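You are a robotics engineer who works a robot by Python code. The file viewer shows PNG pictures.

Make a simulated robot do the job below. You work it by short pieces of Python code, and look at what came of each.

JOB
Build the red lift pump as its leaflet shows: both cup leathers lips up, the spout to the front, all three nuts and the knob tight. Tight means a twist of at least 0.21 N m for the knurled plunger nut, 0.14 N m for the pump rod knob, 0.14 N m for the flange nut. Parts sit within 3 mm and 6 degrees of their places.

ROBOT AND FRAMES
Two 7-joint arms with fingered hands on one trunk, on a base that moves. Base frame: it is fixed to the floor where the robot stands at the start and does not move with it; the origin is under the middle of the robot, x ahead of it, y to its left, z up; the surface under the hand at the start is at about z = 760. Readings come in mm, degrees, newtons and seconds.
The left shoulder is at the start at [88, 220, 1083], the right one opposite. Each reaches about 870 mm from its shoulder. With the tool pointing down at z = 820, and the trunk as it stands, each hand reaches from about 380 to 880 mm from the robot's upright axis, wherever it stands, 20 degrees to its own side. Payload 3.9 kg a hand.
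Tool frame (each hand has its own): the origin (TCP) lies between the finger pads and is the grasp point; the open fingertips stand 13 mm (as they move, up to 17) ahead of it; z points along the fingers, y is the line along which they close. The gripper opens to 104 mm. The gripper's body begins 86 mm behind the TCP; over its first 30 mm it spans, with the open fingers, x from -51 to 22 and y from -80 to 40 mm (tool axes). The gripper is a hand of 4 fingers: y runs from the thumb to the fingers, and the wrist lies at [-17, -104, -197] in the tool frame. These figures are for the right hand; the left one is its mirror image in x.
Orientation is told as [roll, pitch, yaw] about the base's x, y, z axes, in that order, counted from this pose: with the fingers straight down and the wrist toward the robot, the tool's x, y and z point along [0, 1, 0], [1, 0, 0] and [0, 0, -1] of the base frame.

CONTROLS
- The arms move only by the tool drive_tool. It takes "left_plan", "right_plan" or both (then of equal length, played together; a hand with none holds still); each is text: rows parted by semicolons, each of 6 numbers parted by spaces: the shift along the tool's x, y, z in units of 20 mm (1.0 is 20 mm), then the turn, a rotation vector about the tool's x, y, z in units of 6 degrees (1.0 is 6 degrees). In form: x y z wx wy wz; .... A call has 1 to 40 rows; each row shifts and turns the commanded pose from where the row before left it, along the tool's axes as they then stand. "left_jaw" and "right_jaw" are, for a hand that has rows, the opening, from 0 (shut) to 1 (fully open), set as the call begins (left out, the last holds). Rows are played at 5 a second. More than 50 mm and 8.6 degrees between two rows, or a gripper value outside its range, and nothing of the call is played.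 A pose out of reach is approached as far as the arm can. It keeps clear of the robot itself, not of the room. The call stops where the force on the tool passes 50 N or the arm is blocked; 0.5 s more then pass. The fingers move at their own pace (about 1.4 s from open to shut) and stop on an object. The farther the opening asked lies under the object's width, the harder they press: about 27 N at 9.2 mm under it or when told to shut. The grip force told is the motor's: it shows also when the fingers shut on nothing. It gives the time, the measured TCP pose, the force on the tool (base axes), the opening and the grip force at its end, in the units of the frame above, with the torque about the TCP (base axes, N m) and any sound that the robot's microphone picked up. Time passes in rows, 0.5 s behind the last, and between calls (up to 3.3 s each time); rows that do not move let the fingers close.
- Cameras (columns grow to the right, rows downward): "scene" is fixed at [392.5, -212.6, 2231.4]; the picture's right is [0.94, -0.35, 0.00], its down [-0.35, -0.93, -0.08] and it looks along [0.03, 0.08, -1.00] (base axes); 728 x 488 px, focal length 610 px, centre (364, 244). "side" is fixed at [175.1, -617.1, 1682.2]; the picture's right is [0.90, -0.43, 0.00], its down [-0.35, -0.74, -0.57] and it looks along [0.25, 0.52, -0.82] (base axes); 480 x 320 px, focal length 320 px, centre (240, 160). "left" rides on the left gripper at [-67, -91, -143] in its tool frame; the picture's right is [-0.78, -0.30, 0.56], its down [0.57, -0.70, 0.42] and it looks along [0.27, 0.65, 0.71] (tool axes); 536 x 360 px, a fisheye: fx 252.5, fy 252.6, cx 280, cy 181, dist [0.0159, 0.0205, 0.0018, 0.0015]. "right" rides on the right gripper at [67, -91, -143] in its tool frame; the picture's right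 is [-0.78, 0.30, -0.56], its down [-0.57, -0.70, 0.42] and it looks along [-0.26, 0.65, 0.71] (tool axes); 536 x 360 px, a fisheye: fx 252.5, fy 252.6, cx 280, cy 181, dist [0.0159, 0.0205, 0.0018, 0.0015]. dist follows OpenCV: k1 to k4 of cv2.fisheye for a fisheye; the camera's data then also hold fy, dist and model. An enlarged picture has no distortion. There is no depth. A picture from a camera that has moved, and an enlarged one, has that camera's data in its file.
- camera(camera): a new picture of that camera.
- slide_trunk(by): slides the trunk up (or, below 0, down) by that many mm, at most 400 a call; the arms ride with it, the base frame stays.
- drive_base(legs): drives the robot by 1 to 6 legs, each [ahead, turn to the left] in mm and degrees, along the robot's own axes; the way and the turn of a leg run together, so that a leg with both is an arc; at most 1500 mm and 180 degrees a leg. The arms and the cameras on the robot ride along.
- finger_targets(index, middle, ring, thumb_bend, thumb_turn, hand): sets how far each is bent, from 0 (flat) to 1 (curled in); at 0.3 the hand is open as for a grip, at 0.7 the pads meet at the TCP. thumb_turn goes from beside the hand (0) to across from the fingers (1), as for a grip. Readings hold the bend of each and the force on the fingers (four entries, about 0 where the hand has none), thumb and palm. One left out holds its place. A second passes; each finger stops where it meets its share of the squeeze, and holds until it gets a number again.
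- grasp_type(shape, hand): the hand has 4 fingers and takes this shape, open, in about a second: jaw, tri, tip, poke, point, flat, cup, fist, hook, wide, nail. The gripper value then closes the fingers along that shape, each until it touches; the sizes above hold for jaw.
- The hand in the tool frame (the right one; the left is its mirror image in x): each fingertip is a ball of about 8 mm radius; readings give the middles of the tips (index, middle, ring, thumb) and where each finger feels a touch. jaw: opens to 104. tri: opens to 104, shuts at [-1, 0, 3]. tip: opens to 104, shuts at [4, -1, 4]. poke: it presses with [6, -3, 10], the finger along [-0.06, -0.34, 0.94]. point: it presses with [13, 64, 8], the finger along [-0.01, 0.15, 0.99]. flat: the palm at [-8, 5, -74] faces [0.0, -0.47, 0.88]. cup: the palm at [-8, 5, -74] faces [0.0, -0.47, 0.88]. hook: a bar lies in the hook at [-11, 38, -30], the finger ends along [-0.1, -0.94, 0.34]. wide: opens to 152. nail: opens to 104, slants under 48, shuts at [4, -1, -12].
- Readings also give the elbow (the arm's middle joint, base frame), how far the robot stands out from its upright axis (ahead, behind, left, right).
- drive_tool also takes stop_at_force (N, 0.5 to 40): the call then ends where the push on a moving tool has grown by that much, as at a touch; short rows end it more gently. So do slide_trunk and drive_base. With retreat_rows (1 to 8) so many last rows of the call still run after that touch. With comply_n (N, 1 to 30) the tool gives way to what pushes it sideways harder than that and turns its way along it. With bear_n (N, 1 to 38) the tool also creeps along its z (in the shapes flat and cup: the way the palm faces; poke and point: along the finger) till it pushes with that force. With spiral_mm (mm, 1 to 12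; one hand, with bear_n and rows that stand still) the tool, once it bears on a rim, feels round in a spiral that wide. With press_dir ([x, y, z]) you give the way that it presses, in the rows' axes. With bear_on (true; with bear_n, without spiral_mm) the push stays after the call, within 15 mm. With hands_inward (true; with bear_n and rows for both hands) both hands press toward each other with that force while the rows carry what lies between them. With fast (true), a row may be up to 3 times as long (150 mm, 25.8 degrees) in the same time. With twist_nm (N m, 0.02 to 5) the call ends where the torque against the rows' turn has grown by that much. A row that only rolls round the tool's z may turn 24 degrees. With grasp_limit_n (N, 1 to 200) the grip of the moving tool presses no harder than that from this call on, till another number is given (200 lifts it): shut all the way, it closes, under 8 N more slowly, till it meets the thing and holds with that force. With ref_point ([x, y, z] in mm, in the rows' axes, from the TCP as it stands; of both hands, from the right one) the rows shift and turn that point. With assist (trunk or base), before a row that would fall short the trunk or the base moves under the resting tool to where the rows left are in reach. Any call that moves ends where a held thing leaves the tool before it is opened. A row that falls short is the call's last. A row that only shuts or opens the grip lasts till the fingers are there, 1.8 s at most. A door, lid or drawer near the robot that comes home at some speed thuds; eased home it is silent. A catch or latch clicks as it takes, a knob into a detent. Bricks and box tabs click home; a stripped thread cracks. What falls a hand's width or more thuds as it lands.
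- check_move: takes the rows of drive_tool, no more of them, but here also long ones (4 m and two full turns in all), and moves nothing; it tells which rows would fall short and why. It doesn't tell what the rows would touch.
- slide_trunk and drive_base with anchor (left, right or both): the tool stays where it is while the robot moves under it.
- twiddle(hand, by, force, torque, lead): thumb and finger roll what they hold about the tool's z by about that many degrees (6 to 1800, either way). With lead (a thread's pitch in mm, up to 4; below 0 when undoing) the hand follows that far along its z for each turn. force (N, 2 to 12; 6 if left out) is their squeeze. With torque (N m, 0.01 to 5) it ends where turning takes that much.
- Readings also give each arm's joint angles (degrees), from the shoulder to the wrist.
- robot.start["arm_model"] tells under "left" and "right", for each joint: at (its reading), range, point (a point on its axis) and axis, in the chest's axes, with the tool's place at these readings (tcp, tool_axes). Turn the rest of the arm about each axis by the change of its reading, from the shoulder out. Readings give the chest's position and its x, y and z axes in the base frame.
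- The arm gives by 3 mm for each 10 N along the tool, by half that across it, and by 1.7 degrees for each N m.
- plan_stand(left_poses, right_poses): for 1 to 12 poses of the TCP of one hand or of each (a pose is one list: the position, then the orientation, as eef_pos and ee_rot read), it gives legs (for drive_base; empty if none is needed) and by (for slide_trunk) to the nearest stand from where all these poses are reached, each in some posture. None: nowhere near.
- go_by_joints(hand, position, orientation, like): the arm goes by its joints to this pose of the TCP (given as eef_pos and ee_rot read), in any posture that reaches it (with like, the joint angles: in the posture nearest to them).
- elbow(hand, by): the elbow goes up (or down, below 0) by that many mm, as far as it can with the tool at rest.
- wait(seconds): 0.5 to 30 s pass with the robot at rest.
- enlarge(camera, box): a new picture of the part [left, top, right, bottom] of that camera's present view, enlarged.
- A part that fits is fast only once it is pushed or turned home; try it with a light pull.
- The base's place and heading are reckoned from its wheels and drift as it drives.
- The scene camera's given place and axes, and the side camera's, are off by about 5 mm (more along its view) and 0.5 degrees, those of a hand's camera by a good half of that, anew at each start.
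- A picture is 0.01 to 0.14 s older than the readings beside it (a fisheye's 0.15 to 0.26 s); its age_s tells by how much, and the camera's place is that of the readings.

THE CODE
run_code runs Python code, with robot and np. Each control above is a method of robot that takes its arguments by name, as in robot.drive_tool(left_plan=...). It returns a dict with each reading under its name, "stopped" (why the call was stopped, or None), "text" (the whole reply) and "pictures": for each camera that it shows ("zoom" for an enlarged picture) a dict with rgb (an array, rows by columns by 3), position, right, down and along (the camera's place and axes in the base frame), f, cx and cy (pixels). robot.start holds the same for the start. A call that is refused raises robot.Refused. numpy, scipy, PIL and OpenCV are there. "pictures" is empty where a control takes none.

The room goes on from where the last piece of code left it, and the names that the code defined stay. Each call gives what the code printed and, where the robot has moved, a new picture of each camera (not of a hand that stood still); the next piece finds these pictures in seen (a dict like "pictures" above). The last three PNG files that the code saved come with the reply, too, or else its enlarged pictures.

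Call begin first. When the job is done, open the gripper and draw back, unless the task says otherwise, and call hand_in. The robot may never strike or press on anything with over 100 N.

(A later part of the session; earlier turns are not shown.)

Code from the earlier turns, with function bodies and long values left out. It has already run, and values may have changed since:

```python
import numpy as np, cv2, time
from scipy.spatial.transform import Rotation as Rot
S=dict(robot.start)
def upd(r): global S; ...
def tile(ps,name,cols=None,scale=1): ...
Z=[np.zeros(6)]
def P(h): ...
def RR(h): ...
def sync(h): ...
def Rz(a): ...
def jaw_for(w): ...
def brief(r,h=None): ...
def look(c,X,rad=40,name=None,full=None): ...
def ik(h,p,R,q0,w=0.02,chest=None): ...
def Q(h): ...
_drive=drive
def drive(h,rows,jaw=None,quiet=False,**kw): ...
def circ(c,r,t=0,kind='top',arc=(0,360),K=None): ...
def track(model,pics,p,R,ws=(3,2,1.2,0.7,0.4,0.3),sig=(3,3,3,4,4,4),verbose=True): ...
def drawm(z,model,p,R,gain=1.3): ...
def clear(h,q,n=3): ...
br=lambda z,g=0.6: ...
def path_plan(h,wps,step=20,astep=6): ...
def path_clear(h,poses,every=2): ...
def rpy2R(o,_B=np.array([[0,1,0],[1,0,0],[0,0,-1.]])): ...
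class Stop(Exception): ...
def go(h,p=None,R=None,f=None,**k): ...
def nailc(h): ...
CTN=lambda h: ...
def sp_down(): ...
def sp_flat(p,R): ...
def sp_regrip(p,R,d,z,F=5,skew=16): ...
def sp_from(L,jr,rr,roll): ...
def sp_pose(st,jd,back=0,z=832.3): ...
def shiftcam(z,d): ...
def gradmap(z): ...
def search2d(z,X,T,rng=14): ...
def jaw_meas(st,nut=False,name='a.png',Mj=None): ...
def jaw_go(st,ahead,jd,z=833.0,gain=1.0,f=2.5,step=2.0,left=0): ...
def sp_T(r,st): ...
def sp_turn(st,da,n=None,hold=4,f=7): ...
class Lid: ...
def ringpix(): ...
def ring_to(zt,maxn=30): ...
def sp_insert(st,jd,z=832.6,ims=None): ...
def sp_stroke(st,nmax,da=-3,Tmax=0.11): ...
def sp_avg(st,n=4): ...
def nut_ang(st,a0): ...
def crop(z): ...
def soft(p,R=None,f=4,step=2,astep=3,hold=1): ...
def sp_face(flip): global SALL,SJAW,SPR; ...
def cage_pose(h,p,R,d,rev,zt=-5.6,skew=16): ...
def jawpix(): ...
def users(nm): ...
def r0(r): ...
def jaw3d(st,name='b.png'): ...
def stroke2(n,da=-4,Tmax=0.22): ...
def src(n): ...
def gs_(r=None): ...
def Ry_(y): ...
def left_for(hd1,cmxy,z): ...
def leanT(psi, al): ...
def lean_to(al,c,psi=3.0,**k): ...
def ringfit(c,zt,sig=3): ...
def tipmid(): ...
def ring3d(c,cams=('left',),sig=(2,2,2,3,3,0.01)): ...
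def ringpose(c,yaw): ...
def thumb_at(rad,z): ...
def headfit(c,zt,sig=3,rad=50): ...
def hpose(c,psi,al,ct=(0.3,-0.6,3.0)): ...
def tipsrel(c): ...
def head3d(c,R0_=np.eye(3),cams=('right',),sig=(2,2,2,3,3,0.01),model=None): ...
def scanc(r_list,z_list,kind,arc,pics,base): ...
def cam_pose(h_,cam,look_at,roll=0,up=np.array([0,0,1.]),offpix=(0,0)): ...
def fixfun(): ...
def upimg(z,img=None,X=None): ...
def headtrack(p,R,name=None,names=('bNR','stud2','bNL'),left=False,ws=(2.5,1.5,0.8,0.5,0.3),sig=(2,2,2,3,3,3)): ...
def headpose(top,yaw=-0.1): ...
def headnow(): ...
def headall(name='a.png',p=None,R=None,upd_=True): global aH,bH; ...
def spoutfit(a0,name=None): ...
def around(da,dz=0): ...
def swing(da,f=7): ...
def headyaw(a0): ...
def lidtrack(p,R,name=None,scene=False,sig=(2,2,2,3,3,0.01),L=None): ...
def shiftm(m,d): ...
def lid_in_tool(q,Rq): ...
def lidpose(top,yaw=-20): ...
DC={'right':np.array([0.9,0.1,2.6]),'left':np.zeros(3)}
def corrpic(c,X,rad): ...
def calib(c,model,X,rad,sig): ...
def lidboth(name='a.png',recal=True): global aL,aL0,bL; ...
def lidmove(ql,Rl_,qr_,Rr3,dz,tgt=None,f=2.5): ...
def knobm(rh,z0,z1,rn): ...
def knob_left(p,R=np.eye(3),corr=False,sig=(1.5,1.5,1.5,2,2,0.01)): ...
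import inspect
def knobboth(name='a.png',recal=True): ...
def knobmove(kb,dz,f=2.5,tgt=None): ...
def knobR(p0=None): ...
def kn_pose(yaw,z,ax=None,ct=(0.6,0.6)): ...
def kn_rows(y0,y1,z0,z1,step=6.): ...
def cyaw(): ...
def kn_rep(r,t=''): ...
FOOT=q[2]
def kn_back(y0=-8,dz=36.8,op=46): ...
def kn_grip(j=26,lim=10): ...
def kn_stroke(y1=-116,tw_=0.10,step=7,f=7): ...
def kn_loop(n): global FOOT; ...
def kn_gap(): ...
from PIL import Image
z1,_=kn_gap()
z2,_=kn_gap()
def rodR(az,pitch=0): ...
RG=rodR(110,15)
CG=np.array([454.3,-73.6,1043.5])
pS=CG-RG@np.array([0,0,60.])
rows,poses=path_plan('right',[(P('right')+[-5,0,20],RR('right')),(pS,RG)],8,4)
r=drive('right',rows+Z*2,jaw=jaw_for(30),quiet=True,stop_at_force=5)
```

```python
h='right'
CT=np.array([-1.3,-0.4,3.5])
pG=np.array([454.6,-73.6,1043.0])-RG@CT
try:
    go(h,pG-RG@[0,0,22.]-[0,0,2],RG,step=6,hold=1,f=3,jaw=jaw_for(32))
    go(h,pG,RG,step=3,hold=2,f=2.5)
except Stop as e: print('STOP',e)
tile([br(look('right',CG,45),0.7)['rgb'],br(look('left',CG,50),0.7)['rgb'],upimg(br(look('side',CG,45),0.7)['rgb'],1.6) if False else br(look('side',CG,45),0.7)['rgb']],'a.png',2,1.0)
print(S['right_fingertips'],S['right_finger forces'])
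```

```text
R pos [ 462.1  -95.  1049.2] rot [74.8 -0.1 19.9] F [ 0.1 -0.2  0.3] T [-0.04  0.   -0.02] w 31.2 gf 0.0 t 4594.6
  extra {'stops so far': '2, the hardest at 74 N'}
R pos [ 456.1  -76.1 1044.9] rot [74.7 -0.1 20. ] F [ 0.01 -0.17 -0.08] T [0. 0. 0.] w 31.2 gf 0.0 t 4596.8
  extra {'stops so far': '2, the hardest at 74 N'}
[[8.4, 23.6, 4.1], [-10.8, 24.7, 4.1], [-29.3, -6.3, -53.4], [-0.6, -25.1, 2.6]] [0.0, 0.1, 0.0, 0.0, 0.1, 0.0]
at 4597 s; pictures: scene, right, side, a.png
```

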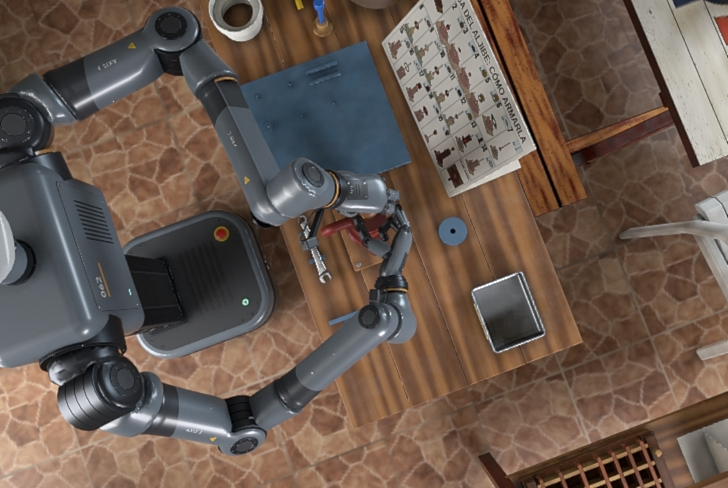

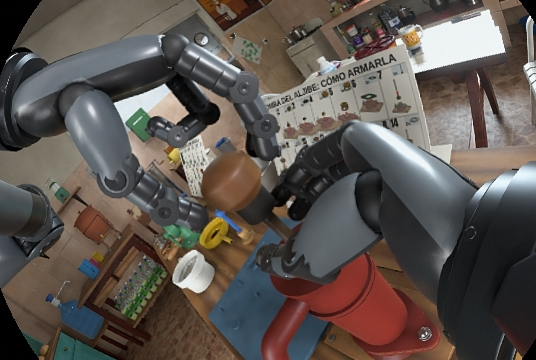

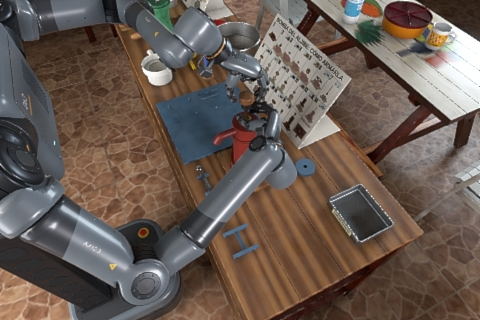

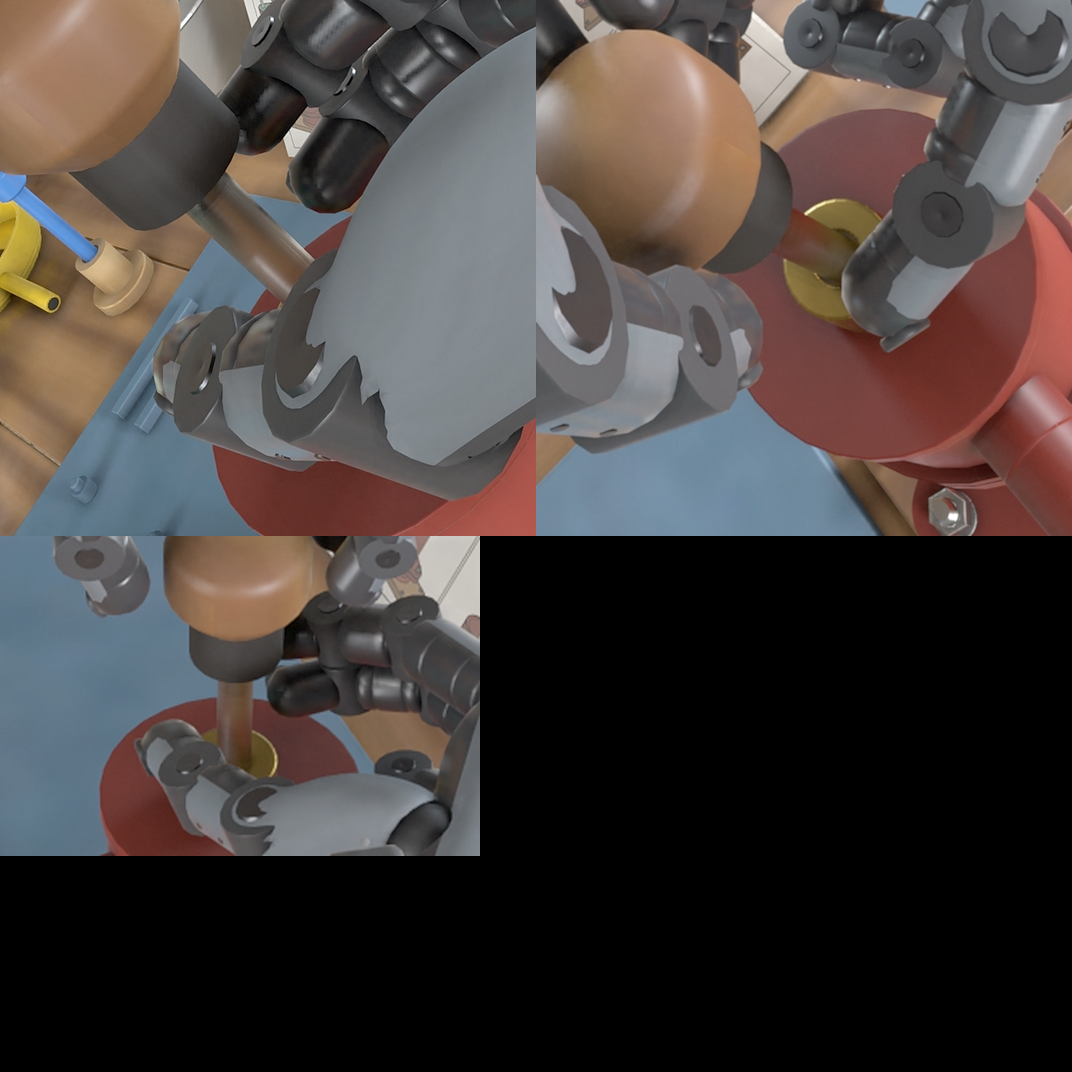

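```python
KNR=[{'kind':'cyl','c0':np.array([0,0,1.]),'c1':np.array([0,0,9.]),'r':13,'K':10},{'kind':'cyl','c0':np.array([0,0,25.]),'c1':np.array([0,0,38.]),'r':19.9,'K':10},circ((0,0,0),13,kind='near',K=30),{'kind':'cyl','c0':np.array([0,0,-14.]),'c1':np.array([0,0,-32.]),'r':5,'K':14},circ((0,0,24),19.9,kind='near',K=30)]
def rod_in_right():
    p0=np.array([454.6,-73.6,1063.8])+DC['right']*0.5;z=look('right',p0+[0,0,6],45);res=[]
    for o in ((0,0,0),(1.5,0,0),(-1.5,0,0),(0,1.5,0),(0,-1.5,0),(0,0,1.5),(0,0,-1.5)):
        q,R_=track(KNR,[z],p0+o,np.eye(3),sig=(2,2,2,0.4,0.4,0.01),ws=(2.0,1.2,0.7,0.4,0.3),verbose=False);res.append((LASTINL,q,R_))
    n,q,R_=max(res,key=lambda t:t[0]);Rm=rpy2R(S['right_ee_rot']);pm=np.array(S['right_eef_pos'])
    T=np.array(S['right_fingertips'])[[0,1,3]]@Rm.T+pm
    print('foot',np.round(q,2),n);Rz_=Rz(-20)
    print('tips-foot (closing dir, approach dir, up)',np.round((T-q)@Rz_.T,1))
    return drawm(br(z,0.7),KNR,q,R_)
im=rod_in_right();tile([im],'a.png',1,1.2)
```

```text
foot [ 455.56  -70.75 1066.12] 88
tips-foot (closing dir, approach dir, up) [[ 22.1   0.6 -14.4]
 [ 23.2  -4.2 -33. ]
 [-26.6  -3.4 -22.8]]
at 4597 s; pictures: a.png
```

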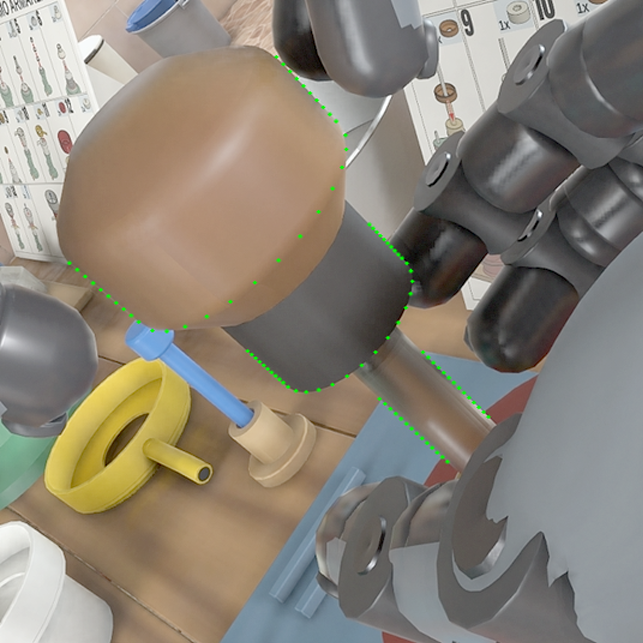

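```python
h='right'
u_c=Rz(20)@np.array([1.,0,0]);u_a=Rz(20)@np.array([0,1.,0])
go(h,P(h)+1.2*u_c+2.2*u_a+[0,0,0.3],RG,step=1.5,hold=1,f=2.5,jaw=jaw_for(18))
r=drive(h,Z*6,jaw=jaw_for(4),quiet=True,grasp_limit_n=6);brief(r,h);print(r['right_fingertips'])
im=rod_in_right();tile([im,br(look('left',CG,45),0.7)['rgb'],br(look('side',CG,45),0.7)['rgb']],'a.png',2,1.0)
```

```text
R pos [ 456.6  -74.6 1045.1] rot [75.2 -0.1 20.2] F [ 0.3 -0.6  0.3] T [-0.01 -0.01  0.03] w 19.3 gf 0.1 t 4598.4
  extra {'stops so far': '2, the hardest at 74 N'}
R pos [ 456.6  -74.3 1045. ] rot [75.2 -0.1 20.2] F [-0.06  0.48 -0.01] T [ 0.01  0.   -0.03] w 7.1 gf 6.2 t 4600.6
   touch [[6.8, 2.7, 1.4], [-11.7, 3.6, 4.1], None, [0.3, -5.6, 1.7]] ff [1.8, 3.1, 0.0, 0.1, 4.9]
  extra {'stops so far': '2, the hardest at 74 N'}
[[8.1, 9.2, 4.5], [-10.9, 9.8, 3.5], [-30.2, -5.6, -64.3], [0.5, -11.6, 1.9]]
foot [ 455.25  -71.34 1065.41] 79
tips-foot (closing dir, approach dir, up) [[  9.4   3.2 -13.7]
 [ 10.1  -2.6 -31.8]
 [-11.4  -1.3 -20.4]]
at 4601 s; pictures: scene, right, side, a.png
```

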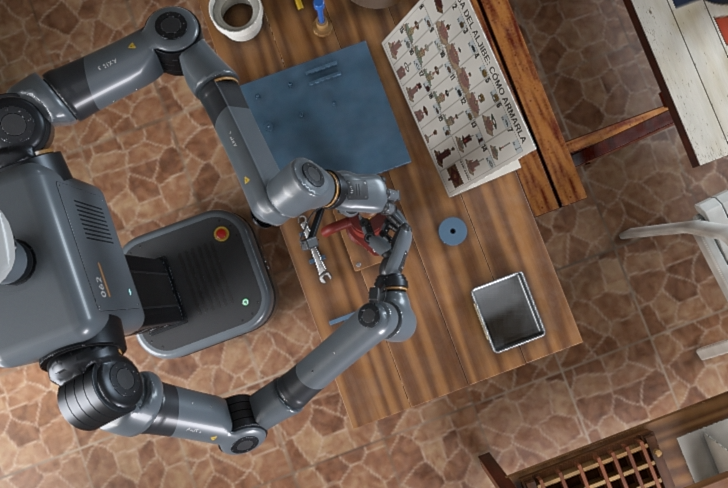

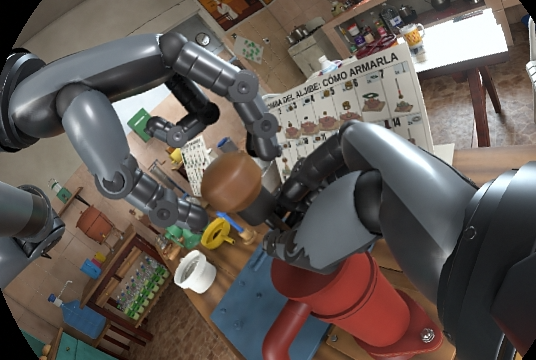

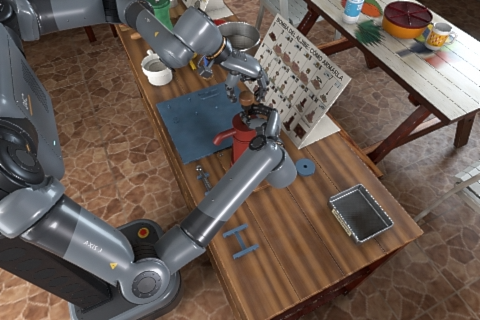

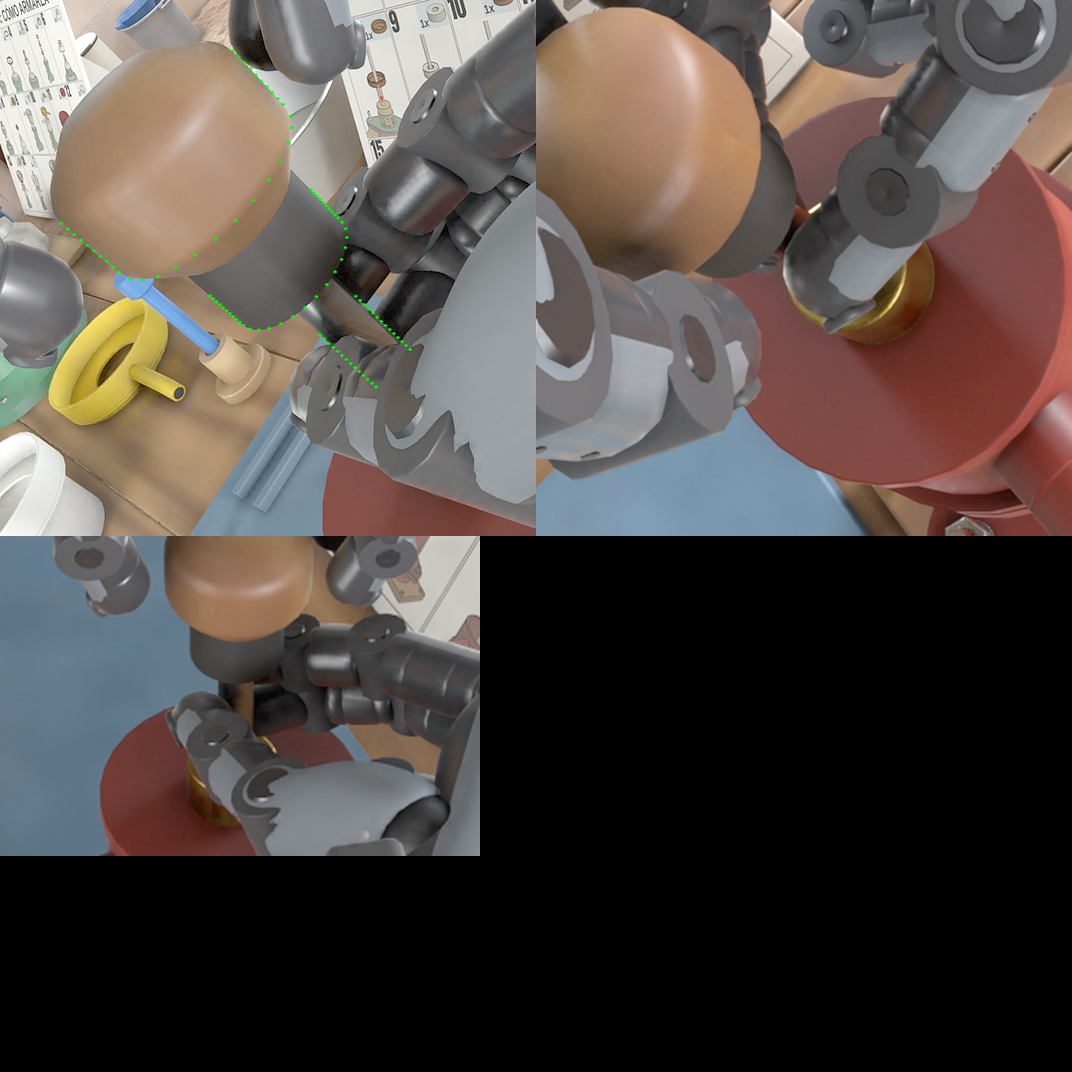

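```python
h='right'
r=drive(h,Z*5,jaw=0,quiet=True,grasp_limit_n=15);brief(r,h);print(r['right_fingertips'])
if r['right_finger forces'][4]>9:
    r=drive(h,Z*5,jaw=0,quiet=True,grasp_limit_n=200);brief(r,h);print(r['right_fingertips'])
im=rod_in_right();tile([im,br(look('side',CG,45),0.7)['rgb']],'a.png',2,1.0)
```

```text
R pos [ 456.6  -74.3 1045.1] rot [75.2 -0.1 20.2] F [-0.15  0.66  0.08] T [ 0.01 -0.05  0.01] w 5.1 gf 14.9 t 4602.3
   touch [[7.2, 2.5, 1.3], [-11.0, 4.7, 3.7], None, [-0.6, -5.9, 1.4]] ff [5.5, 7.2, 0.0, 0.0, 12.8]
  extra {'stops so far': '2, the hardest at 74 N'}
[[7.1, 8.7, 3.9], [-11.4, 8.7, 4.5], [-30.2, -5.6, -64.3], [0.5, -11.6, 1.9]]
R pos [ 456.5  -74.1 1045.1] rot [75.1 -0.2 20.2] F [-0.35  0.76  0.36] T [ 0.03 -0.05 -0.03] w 3.5 gf 27.2 t 4603.4
   touch [[6.8, 3.4, 1.5], [-11.4, 3.8, 4.3], None, [-0.5, -5.2, 1.2]] ff [11.0, 13.4, 0.0, 0.0, 24.2]
  extra {'stops so far': '2, the hardest at 74 N'}
[[6.6, 6.7, 4.8], [-11.4, 8.7, 4.5], [-30.2, -5.6, -64.3], [0.0, -11.0, 2.1]]
foot [ 455.58  -71.84 1065.55] 79
tips-foot (closing dir, approach dir, up) [[  6.8   3.9 -15.3]
 [  8.8  -1.  -32.6]
 [-10.9  -0.5 -21. ]]
at 4604 s; pictures: scene, right, side, a.png
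```

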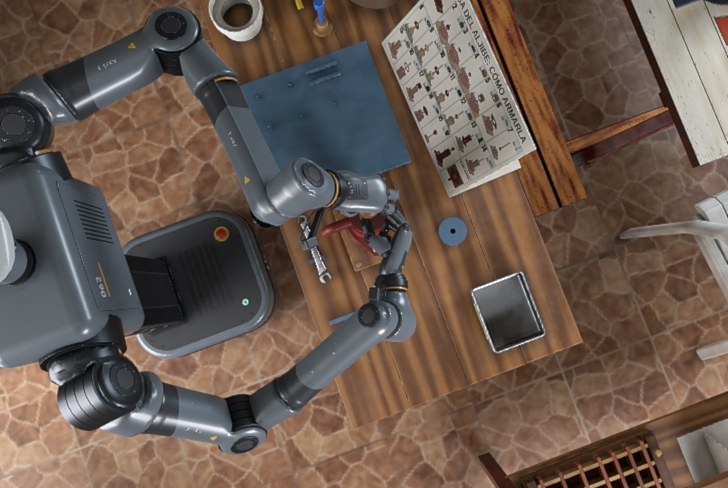

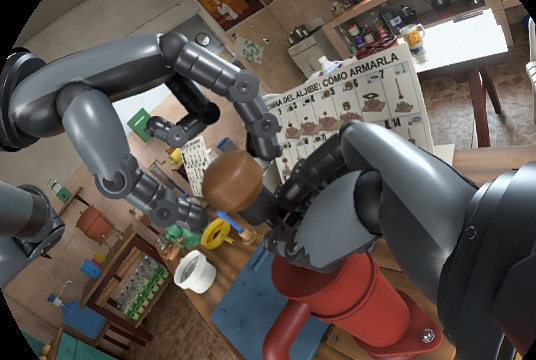

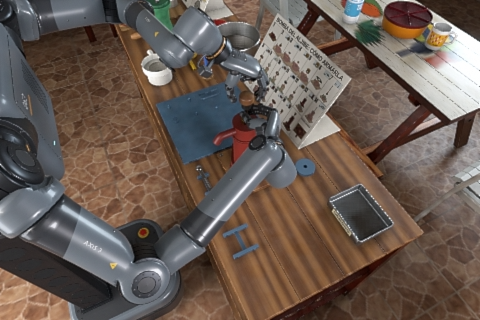

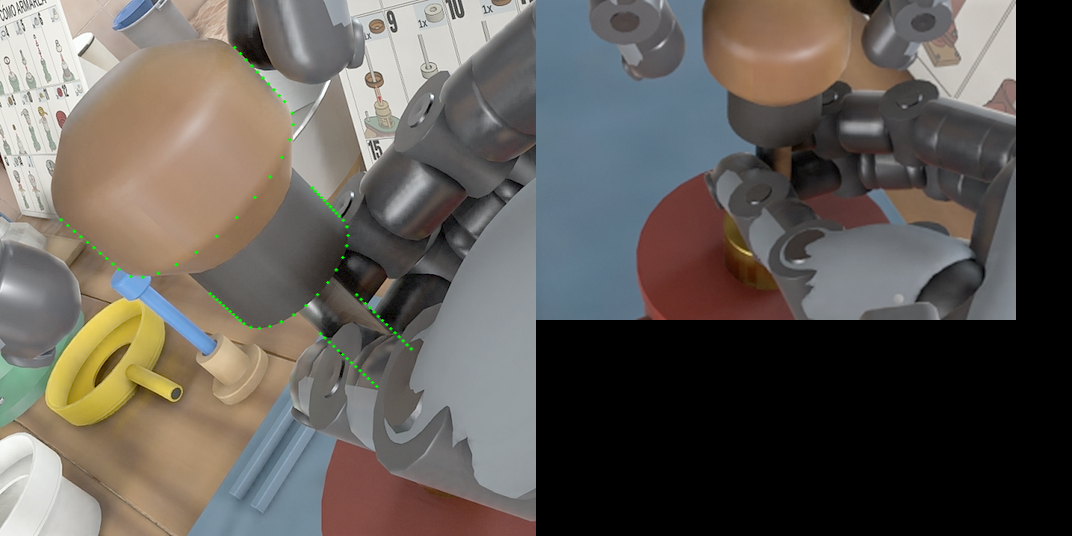

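```python
h='left'
def tq(n=4):
    L=[];Rr=[];FL=[];FR=[]
    for i in range(n):
        r=robot.wait(seconds=0.5);upd(r)
        for hh,A,B in (('left',L,FL),('right',Rr,FR)):
            p=np.array(r[hh+'_eef_pos']);F=np.array(r.get(hh+'_mean force',r[hh+'_contact_force']))
            A.append(r[hh+'_torque'][2]+np.cross((p-np.array([454.6,-73.6,0]))/1000,F)[2]);B.append(F)
    print('   yaw %.1f  TL %.3f TR %.3f'%(r['left_ee_rot'][2],np.mean(L),np.mean(Rr)),'FL',np.round(np.mean(FL,0),1),'FR',np.round(np.mean(FR,0),1),'ffL',r['left_finger forces'][:5],'ffR',r['right_finger forces'][:5],'wR',r['right_gripper_width'])
    return np.mean(L),np.mean(Rr)
print(np.round(P(h),1),cyaw());tq(4)
go(h,*kn_pose(cyaw(),FOOT+35.5),step=2,hold=1,f=4)
r=drive(h,Z*6,jaw=jaw_for(24),quiet=True,grasp_limit_n=14);kn_rep(r,'grip');tq(4)
for i in range(4):
    z0=P(h)[2];y0=cyaw()
    r=drive(h,kn_rows(y0,y0-4,z0,z0,2)+Z,quiet=True,stop_at_force=7,twist_nm=0.2);kn_rep(r,'turn')
    TL,TR=tq(3)
    if r['stopped'] or TL>0.17: break
im=rod_in_right();tile([im,br(look('side',CG,45),0.7)['rgb']],'a.png',2,1.0)
```

```text
[ 453.9  -75.5 1100.8] -14.899782783136986
   yaw -15.0  TL -0.003 TR 0.007 FL [0.  0.2 0.2] FR [-0.6  1.   0.3] ffL [0.0, 0.0, 0.0, 0.1, 0.0] ffR [10.7, 13.5, 0.0, 0.0, 24.1] wR 3.5
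L pos [ 454.4  -74.4 1099.2] rot [  0.2   0.  -14.9] F [-0.1 -0.1  0.4] T [ 0.01  0.02 -0.01] w 45.6 gf 0.0 t 4606.5
  extra {'stops so far': '2, the hardest at 74 N'}
grip yaw -14.9 pos [454.5, -74.6, 1099.3] F [ 0.11 -0.32  0.06] T [0.0, -0.02, 0.02] ff [6.0, 6.1, 0.1, 0.1, 11.3]  []
   yaw -14.9  TL 0.000 TR 0.005 FL [ 0.4 -0.3 -0. ] FR [-0.6  1.2  0.6] ffL [5.9, 6.1, 0.0, 0.1, 11.4] ffR [10.9, 13.5, 0.1, 0.0, 24.2] wR 3.4
turn yaw -18.7 pos [453.5, -74.4, 1098.8] F [ 2.4  0.7 -0.4] T [0.04, -0.03, 0.1] ff [6.7, 7.6, 0.0, 0.1, 10.9]  []
   yaw -18.7  TL 0.104 TR -0.043 FL [2.  1.5 0.1] FR [-2.2 -0.5  0.8] ffL [6.3, 7.6, 0.1, 0.0, 11.1] ffR [10.3, 13.4, 0.0, 0.0, 25.7] wR 3.0
turn yaw -23.0 pos [453.1, -74.5, 1098.3] F [ 2.1  2.1 -0.4] T [-0.01, -0.04, 0.09] ff [5.8, 8.0, 0.1, 0.0, 11.2]  []
   yaw -23.1  TL 0.086 TR -0.022 FL [ 1.6  1.3 -0.1] FR [-1.3 -0.4  1. ] ffL [5.9, 7.4, 0.0, 0.0, 11.1] ffR [9.6, 14.1, 0.0, 0.1, 25.6] wR 2.9
turn yaw -27.2 pos [453.4, -75.0, 1098.3] F [1.4 1.8 0.7] T [0.03, -0.01, 0.1] ff [6.0, 6.8, 0.1, 0.0, 11.4]  []
   yaw -27.1  TL 0.086 TR -0.012 FL [1.  1.5 0.2] FR [-0.4 -0.8  0.5] ffL [6.2, 6.7, 0.1, 0.0, 11.3] ffR [9.2, 14.0, 0.0, 0.0, 24.3] wR 2.9
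turn yaw -31.1 pos [454.2, -76.3, 1099.1] F [1.5 0.1 0.4] T [0.03, 0.0, 0.08] ff [6.7, 7.0, 0.0, 0.1, 11.0]  []
   yaw -31.4  TL 0.057 TR -0.007 FL [ 4.1 -3.1 -0.1] FR [-7.   8.1  0.5] ffL [8.3, 8.3, 0.1, 0.0, 9.9] ffR [1.7, 12.0, 0.0, 0.0, 22.2] wR 0.0
foot [ 457.4   -75.01 1064.17] 69
tips-foot (closing dir, approach dir, up) [[  0.2  11.9 -12.4]
 [  1.1   6.4 -29.7]
 [ -7.6   7.8 -18.5]]
at 4620 s; pictures: scene, right, left, side, a.png
```

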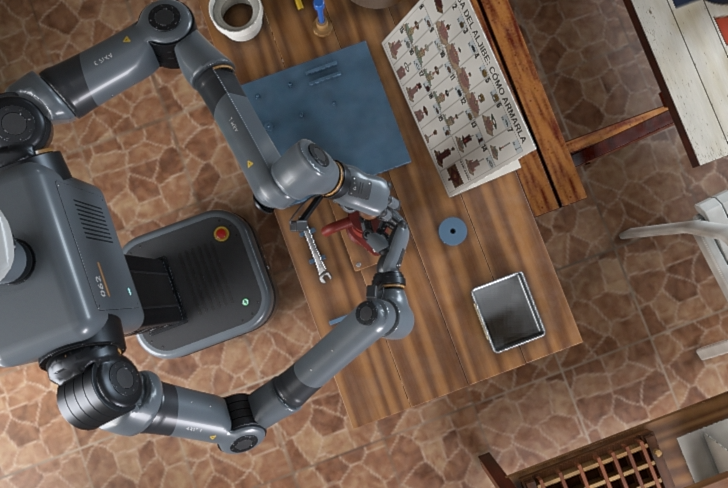

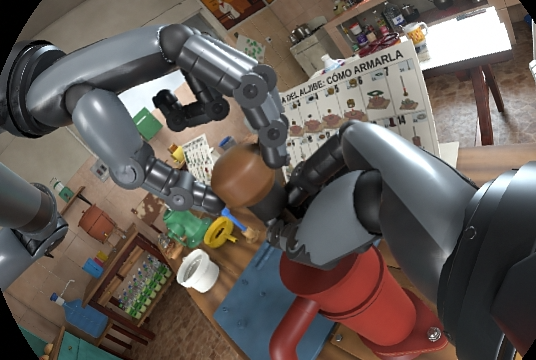

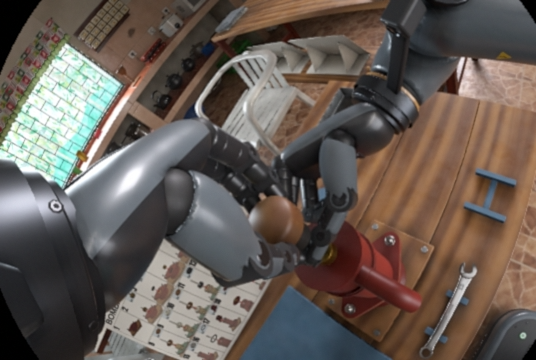

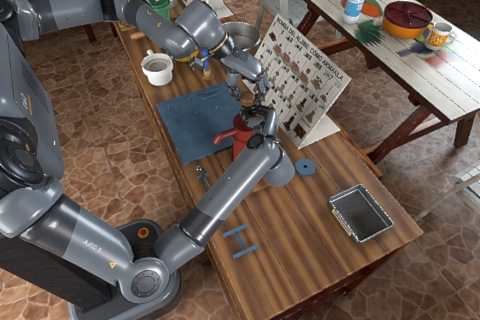

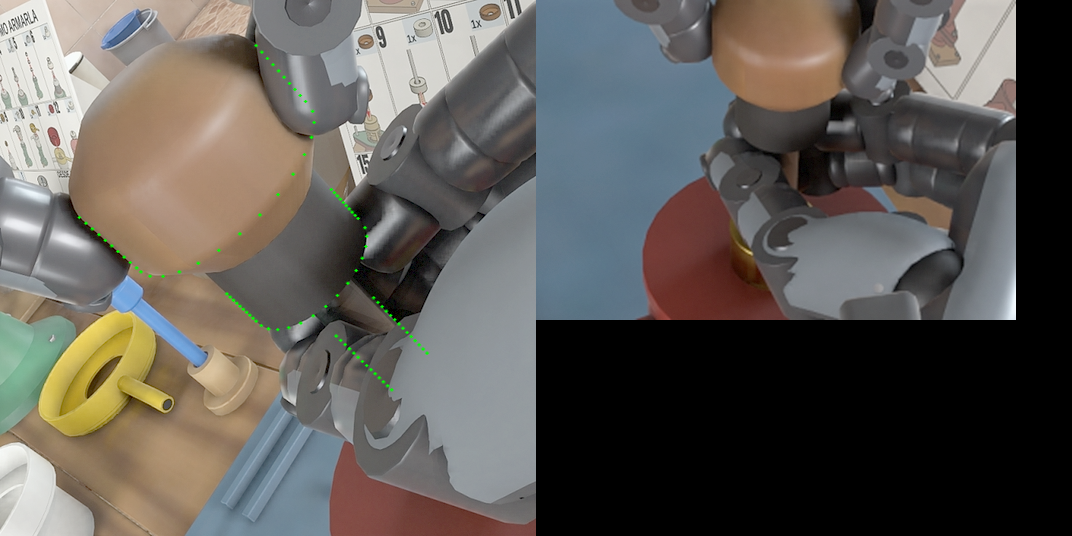

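```python
h='right'
r=drive(h,Z*4,jaw=jaw_for(30),quiet=True,grasp_limit_n=200);brief(r,h);print(r['right_fingertips'])
tq(2)
im=rod_in_right();tile([im,br(look('side',CG-[0,0,30],70),0.7)['rgb'],br(look('left',CG-[0,0,30],70),0.7)['rgb']],'a.png',2,1.0)
```

```text
R pos [ 449.1  -64.5 1044.5] rot [75.7  0.1 21. ] F [-0.22  0.5  -0.07] T [0.03 0.   0.05] w 30.5 gf 0.0 t 4623.8
  extra {'stops so far': '2, the hardest at 74 N'}
[[8.9, 22.0, 4.8], [-10.6, 23.3, 3.9], [-29.8, -6.3, -54.1], [0.0, -23.0, 3.7]]
   yaw -31.3  TL -0.015 TR 0.016 FL [0.1 0.4 1.1] FR [-0.3  0.2 -0.1] ffL [7.5, 5.7, 0.0, 0.0, 11.7] ffR [0.1, 0.0, 0.0, 0.0, 0.1] wR 30.5
foot [ 455.92  -73.93 1066.12] 75
tips-foot (closing dir, approach dir, up) [[ 18.7  18.4 -14.2]
 [ 20.1  12.8 -32.9]
 [-26.2  14.4 -22.5]]
at 4625 s; pictures: scene, right, side, a.png
```

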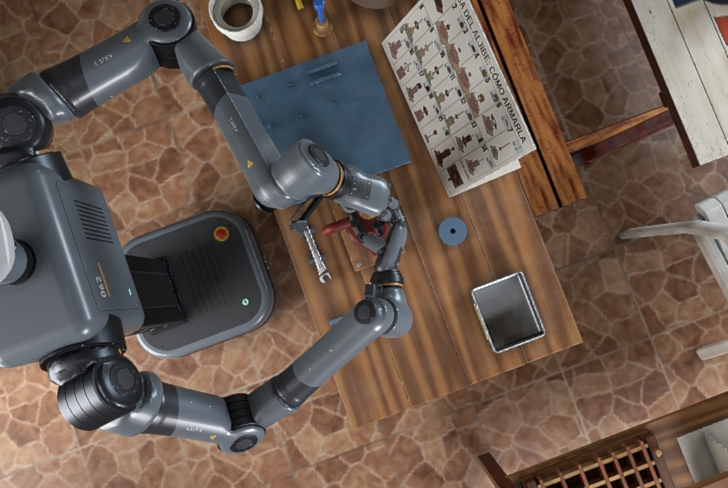

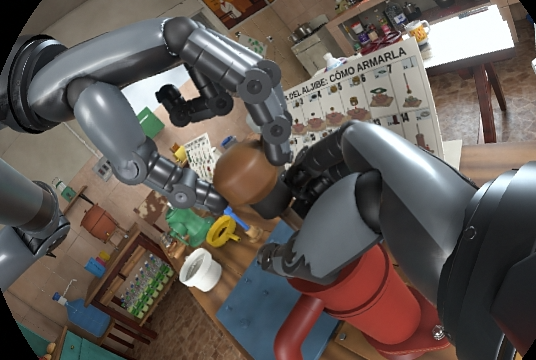

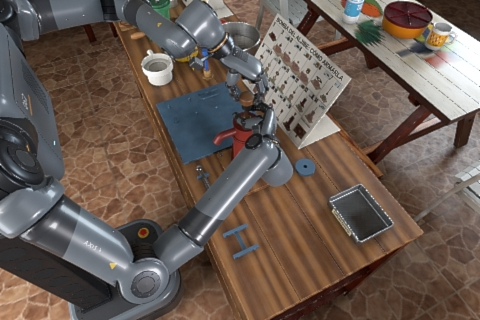

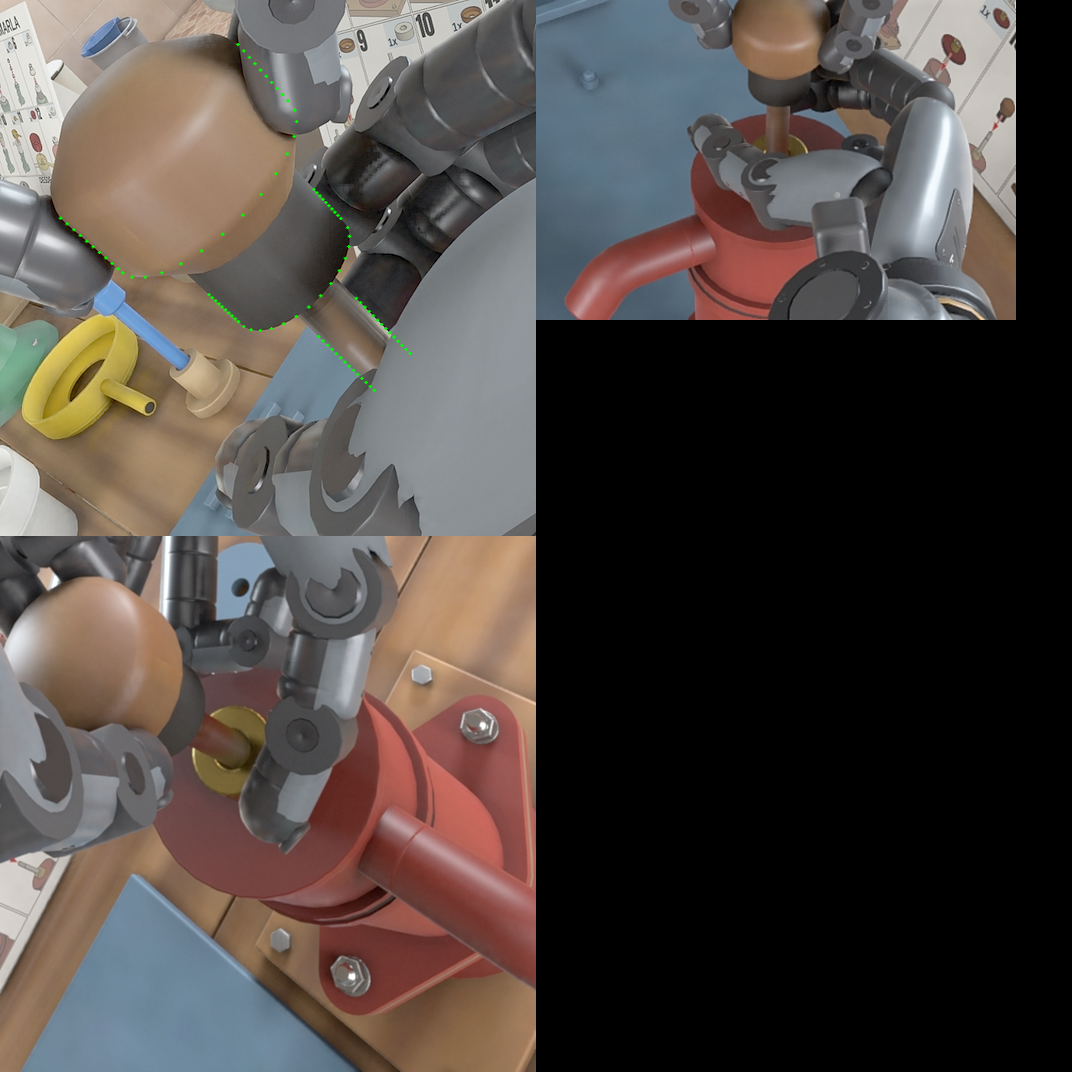

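```python
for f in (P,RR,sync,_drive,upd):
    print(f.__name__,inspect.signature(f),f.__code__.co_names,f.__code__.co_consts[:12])
h='right';print(P('right'),S['right_eef_pos']);sync('right')
pG2=np.array([456.6,-74.3,1045.1])-1.2*u_a
go(h,pG2,RG,step=3,hold=2,f=4)
im=rod_in_right();tile([im,br(look('side',CG-[0,0,30],70),0.7)['rgb']],'a.png',2,1.0)
```

```text
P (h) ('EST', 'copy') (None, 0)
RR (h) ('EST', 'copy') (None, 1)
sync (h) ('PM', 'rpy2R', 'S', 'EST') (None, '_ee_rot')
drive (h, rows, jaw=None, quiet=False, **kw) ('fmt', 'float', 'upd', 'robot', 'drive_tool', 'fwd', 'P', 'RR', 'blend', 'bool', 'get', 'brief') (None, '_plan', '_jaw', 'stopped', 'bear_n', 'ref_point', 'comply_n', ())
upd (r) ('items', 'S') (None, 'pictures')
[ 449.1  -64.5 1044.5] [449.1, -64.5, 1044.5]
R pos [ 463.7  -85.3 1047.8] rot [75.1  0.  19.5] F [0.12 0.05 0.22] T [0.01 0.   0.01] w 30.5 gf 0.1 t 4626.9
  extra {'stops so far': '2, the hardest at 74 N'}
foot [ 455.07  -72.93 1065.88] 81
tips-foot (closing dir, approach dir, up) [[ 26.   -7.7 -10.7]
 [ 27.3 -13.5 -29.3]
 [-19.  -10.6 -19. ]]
at 4627 s; pictures: scene, right, side, a.png
```

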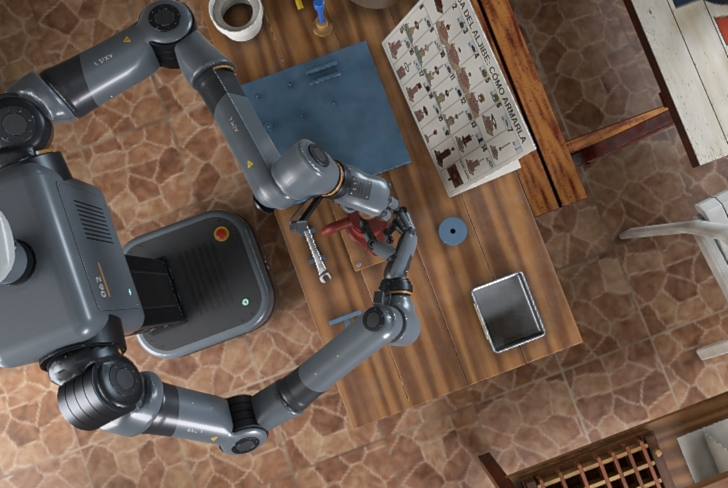

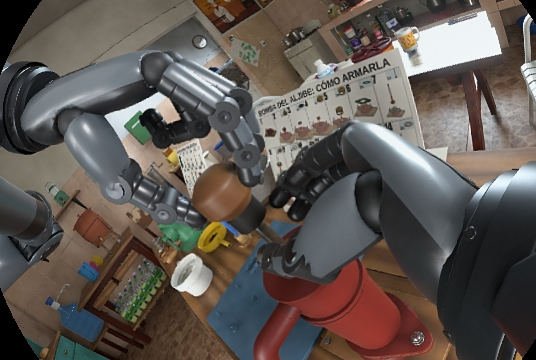

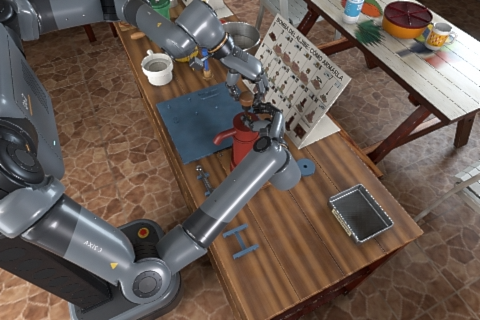

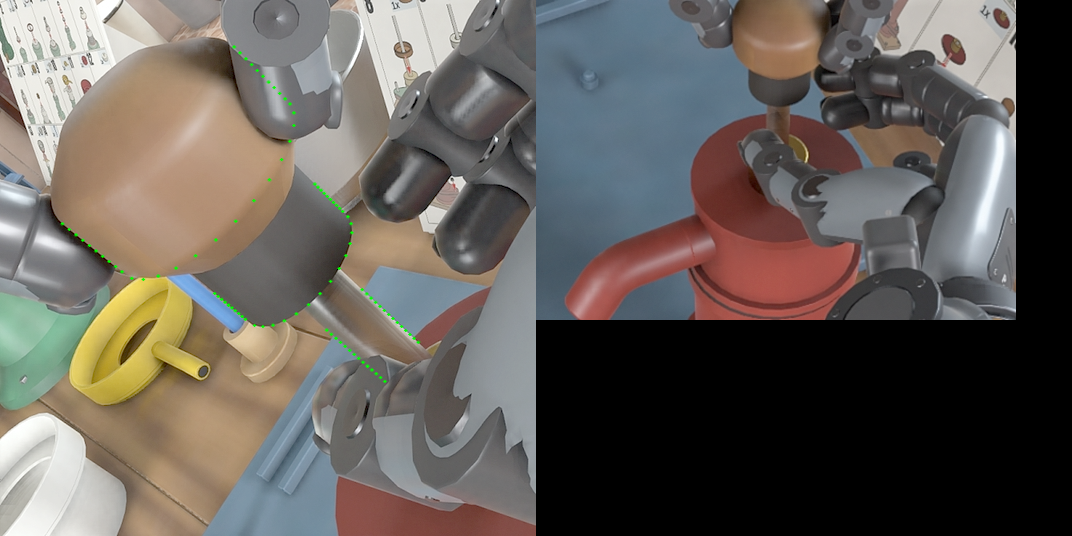

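```python
h='right';print(P('right'),S['right_eef_pos'])
r=drive(h,Z*3,quiet=True);brief(r,h);sync('right')
go(h,pG2,RG,step=2.5,hold=2,f=3)
print(P('right'))
im=rod_in_right();tile([im,br(look('side',CG-[0,0,30],70),0.7)['rgb']],'a.png',2,1.0)
print(r['text'][:1500])
```

```text
[ 463.7  -85.3 1047.8] [463.7, -85.1, 1047.8]
R pos [ 463.7  -85.  1047.8] rot [75.1  0.  19.5] F [-0.21  0.06  0.09] T [-0.04  0.01  0.01] w 30.5 gf 0.0 t 4628.1
  extra {'stops so far': '2, the hardest at 74 N'}
R pos [ 458.2  -76.  1043.9] rot [74.8  0.  19.5] F [-0.34  0.12  0.24] T [-0.03 -0.02  0.02] w 30.5 gf 0.2 t 4629.8
  extra {'stops so far': '2, the hardest at 74 N'}
[ 457.37  -75.6  1044.74]
foot [ 455.42  -74.89 1064.93] 86
tips-foot (closing dir, approach dir, up) [[ 24.4   5.  -13.6]
 [ 25.6  -1.  -32.2]
 [-20.7   2.  -21.9]]
clock: 4628.1
left_eef_pos: [453.8, -76.9, 1100.5]
left_ee_rot: [0.0, -0.1, -31.3]
left_contact_force: [0.4, -0.1, 1.5]
left_mean force: [0.14, 0.67, 1.31]
left_torque: [0.03, 0.01, -0.02]
left_gripper_width: 31.0
left_finger_force: 14.2
left_shape: tri
left_bend: [0.57, 0.57, 1.0, 0.59, 1.0]
left_finger forces: [7.2, 5.8, 0.1, 0.0, 11.7, 0.0]
left_fingertips: [[-8.9, 25.2, 4.1], [11.1, 23.7, 4.2], [29.7, -4.8, -63.6], [0.5, -22.7, 2.6]]
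left_touch: [[-7.3, 20.1, 4.0], [9.2, 19.2, 4.9], -, [1.2, -16.7, 2.3]]
left_joint angles: [70.4, 36.0, -61.1, 106.3, 51.5, -74.6, 51.1]
left_elbow: [236.5, 308.2, 1221.6]
right_eef_pos: [463.7, -85.0, 1047.8]
right_ee_rot: [75.1, 0.0, 19.5]
right_contact_force: [-0.6, -0.8, -0.4]
right_mean force: [-0.21, 0.06, 0.09]
right_torque: [-0.04, 0.01, 0.01]
right_gripper_width: 30.5
right_finger_force: 0.0
right_shape: tri
right_bend: [0.59, 0.59, 0.95, 0.58, 1.0]
right_finger forces: [0.0, 0.0, 0.0, 0.1, 0.1, 0.0]
right_fingertips: [[8.9, 22.0, 4.8], [-10.6, 23.3, 3.9], [-29.8, -6.3, -54.1], [0.0, -23.0, 3.7]]
right_joint angles: [22.3, 34.9, -11.7, 94.1, 104.2, -59.2, 19.3]
right_elbow: [85.0, -373.9, 1055.7]
right joints allow a turn about the tool's z of: [140.0, -80.0]
trunk travel left (down, up): [-717.0, 223.0]
robot x, y, heading: [-120.5, -3.0, 0.1]
stands out: [658.0, 235.0, 371.0, 449.0]
chest position: [-123.7, -0.1, 1264.0]
chest axes: [[1.0, -0.0009, 0.0], [0.0009, 1.0, -0.0001], [0.0, 0.0001, 1.0]]
stops so far: 2, the hardest at 74
at 4630 s; pictures: scene, right, side, a.png
```

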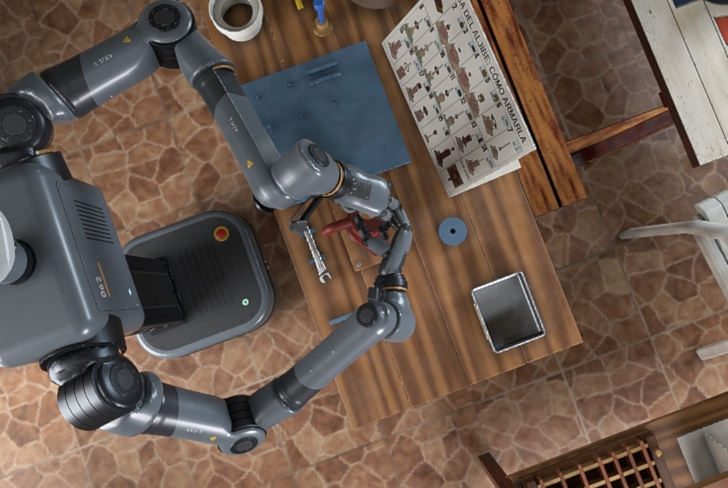

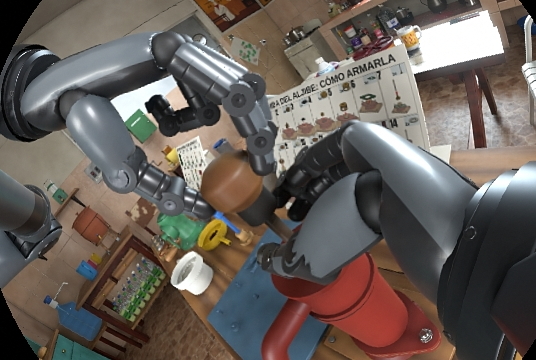

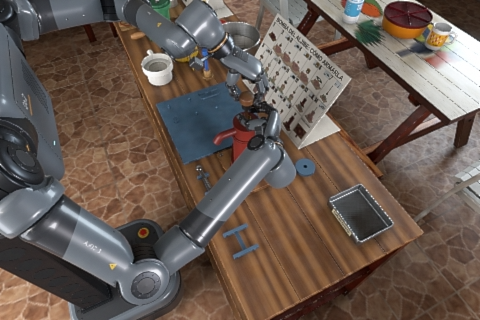

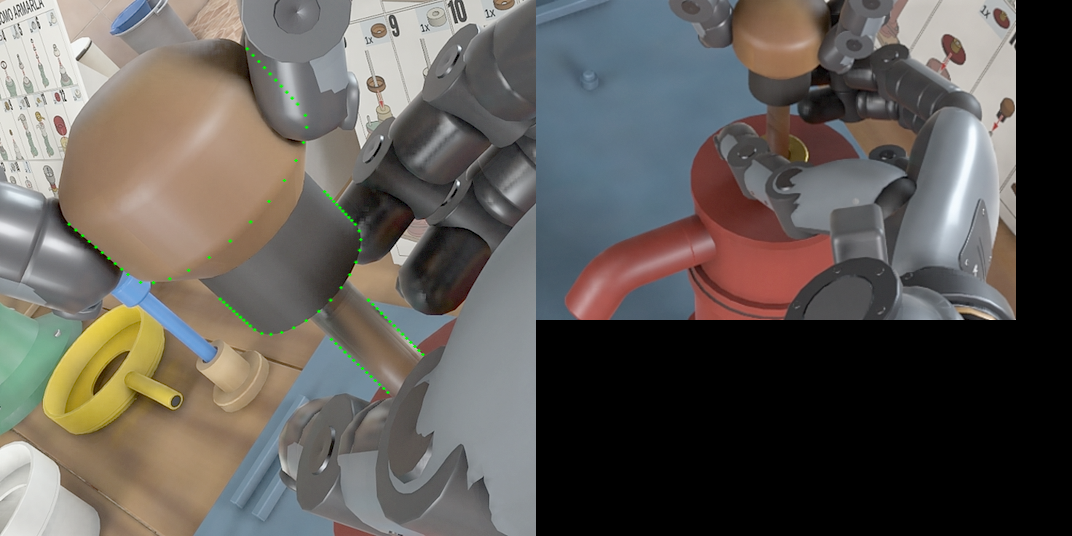

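```python
h='left';print(P(h),cyaw())
def kturn(da,step=2,tw_=0.2,f=8,hold=1,dz=0):
    z0=P(h)[2];y0=cyaw()
    r=drive(h,kn_rows(y0,y0-da,z0,z0+dz,step)+Z*hold,quiet=True,stop_at_force=f,twist_nm=tw_);kn_rep(r,'turn');return r
r=kturn(8);tq(4)
r=drive(h,Z*4,jaw=jaw_for(20),quiet=True,grasp_limit_n=24);kn_rep(r,'grip')
for i in range(3):
    try: go(h,P(h)+[0,0,-1.5],RR(h),step=0.75,hold=2,f=8)
    except Stop as e: print('stop',e);break
tq(2)
im=rod_in_right();tile([im],'a.png',1,1.0)
```

```text
[ 453.9   -75.53 1098.82] -31.07502917396458
turn yaw -38.9 pos [453.8, -75.0, 1099.7] F [-0.3  0.5  2. ] T [-0.02, -0.03, 0.1] ff [7.2, 5.9, 0.0, 0.1, 11.9]  []
   yaw -38.9  TL 0.075 TR 0.021 FL [0.1 0.5 1. ] FR [0.1 0.1 0.1] ffL [6.6, 7.0, 0.0, 0.1, 12.5] ffR [0.0, 0.0, 0.1, 0.0, 0.0] wR 30.5
grip yaw -38.9 pos [453.9, -75.1, 1099.8] F [-0.2   0.86  0.61] T [-0.03, -0.05, 0.06] ff [11.4, 12.5, 0.0, 0.0, 22.1]  []
L pos [ 453.7  -74.7 1099.6] rot [  0.3  -0.3 -39. ] F [0.16 0.01 3.92] T [-0.01 -0.1   0.06] w 27.8 gf 23.5 t 4635.7
   touch [[-7.0, 20.1, 3.6], [9.7, 19.3, 5.1], None, [1.1, -17.9, 3.0]] ff [11.7, 12.8, 0.1, 0.0, 22.5]
  extra {'stops so far': '2, the hardest at 74 N'}
L pos [ 453.5  -75.4 1099.6] rot [  0.4  -0.5 -39.1] F [0.72 1.48 5.7 ] T [-0.03 -0.07  0.05] w 27.8 gf 23.6 t 4636.7
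   touch [[-7.4, 20.6, 4.2], [9.4, 19.0, 4.9], None, [0.5, -17.7, 3.3]] ff [11.7, 13.1, 0.0, 0.1, 22.9]
  extra {'stops so far': '2, the hardest at 74 N'}
L pos [ 453.5  -75.3 1099.3] rot [  0.4  -0.6 -39.1] F [0.78 1.11 8.23] T [-0.02 -0.08  0.04] w 28.2 gf 23.8 t 4637.7
   touch [[-7.0, 19.6, 4.4], [8.7, 18.4, 5.0], None, [0.9, -17.2, 3.6]] ff [12.6, 13.7, 0.0, 0.0, 24.1]
  extra {'stops so far': '2, the hardest at 74 N'}
   yaw -39.1  TL -0.020 TR -0.015 FL [0.6 1.  8.6] FR [ 0.  -0.2 -0.1] ffL [12.7, 13.2, 0.0, 0.0, 23.6] ffR [0.0, 0.0, 0.1, 0.1, 0.0] wR 30.5
foot [ 456.35  -73.45 1065.83] 82
tips-foot (closing dir, approach dir, up) [[ 22.2   6.4 -13.7]
 [ 23.5   0.3 -32.3]
 [-22.8   3.4 -22.2]]
at 4639 s; pictures: scene, left, side, a.png
```

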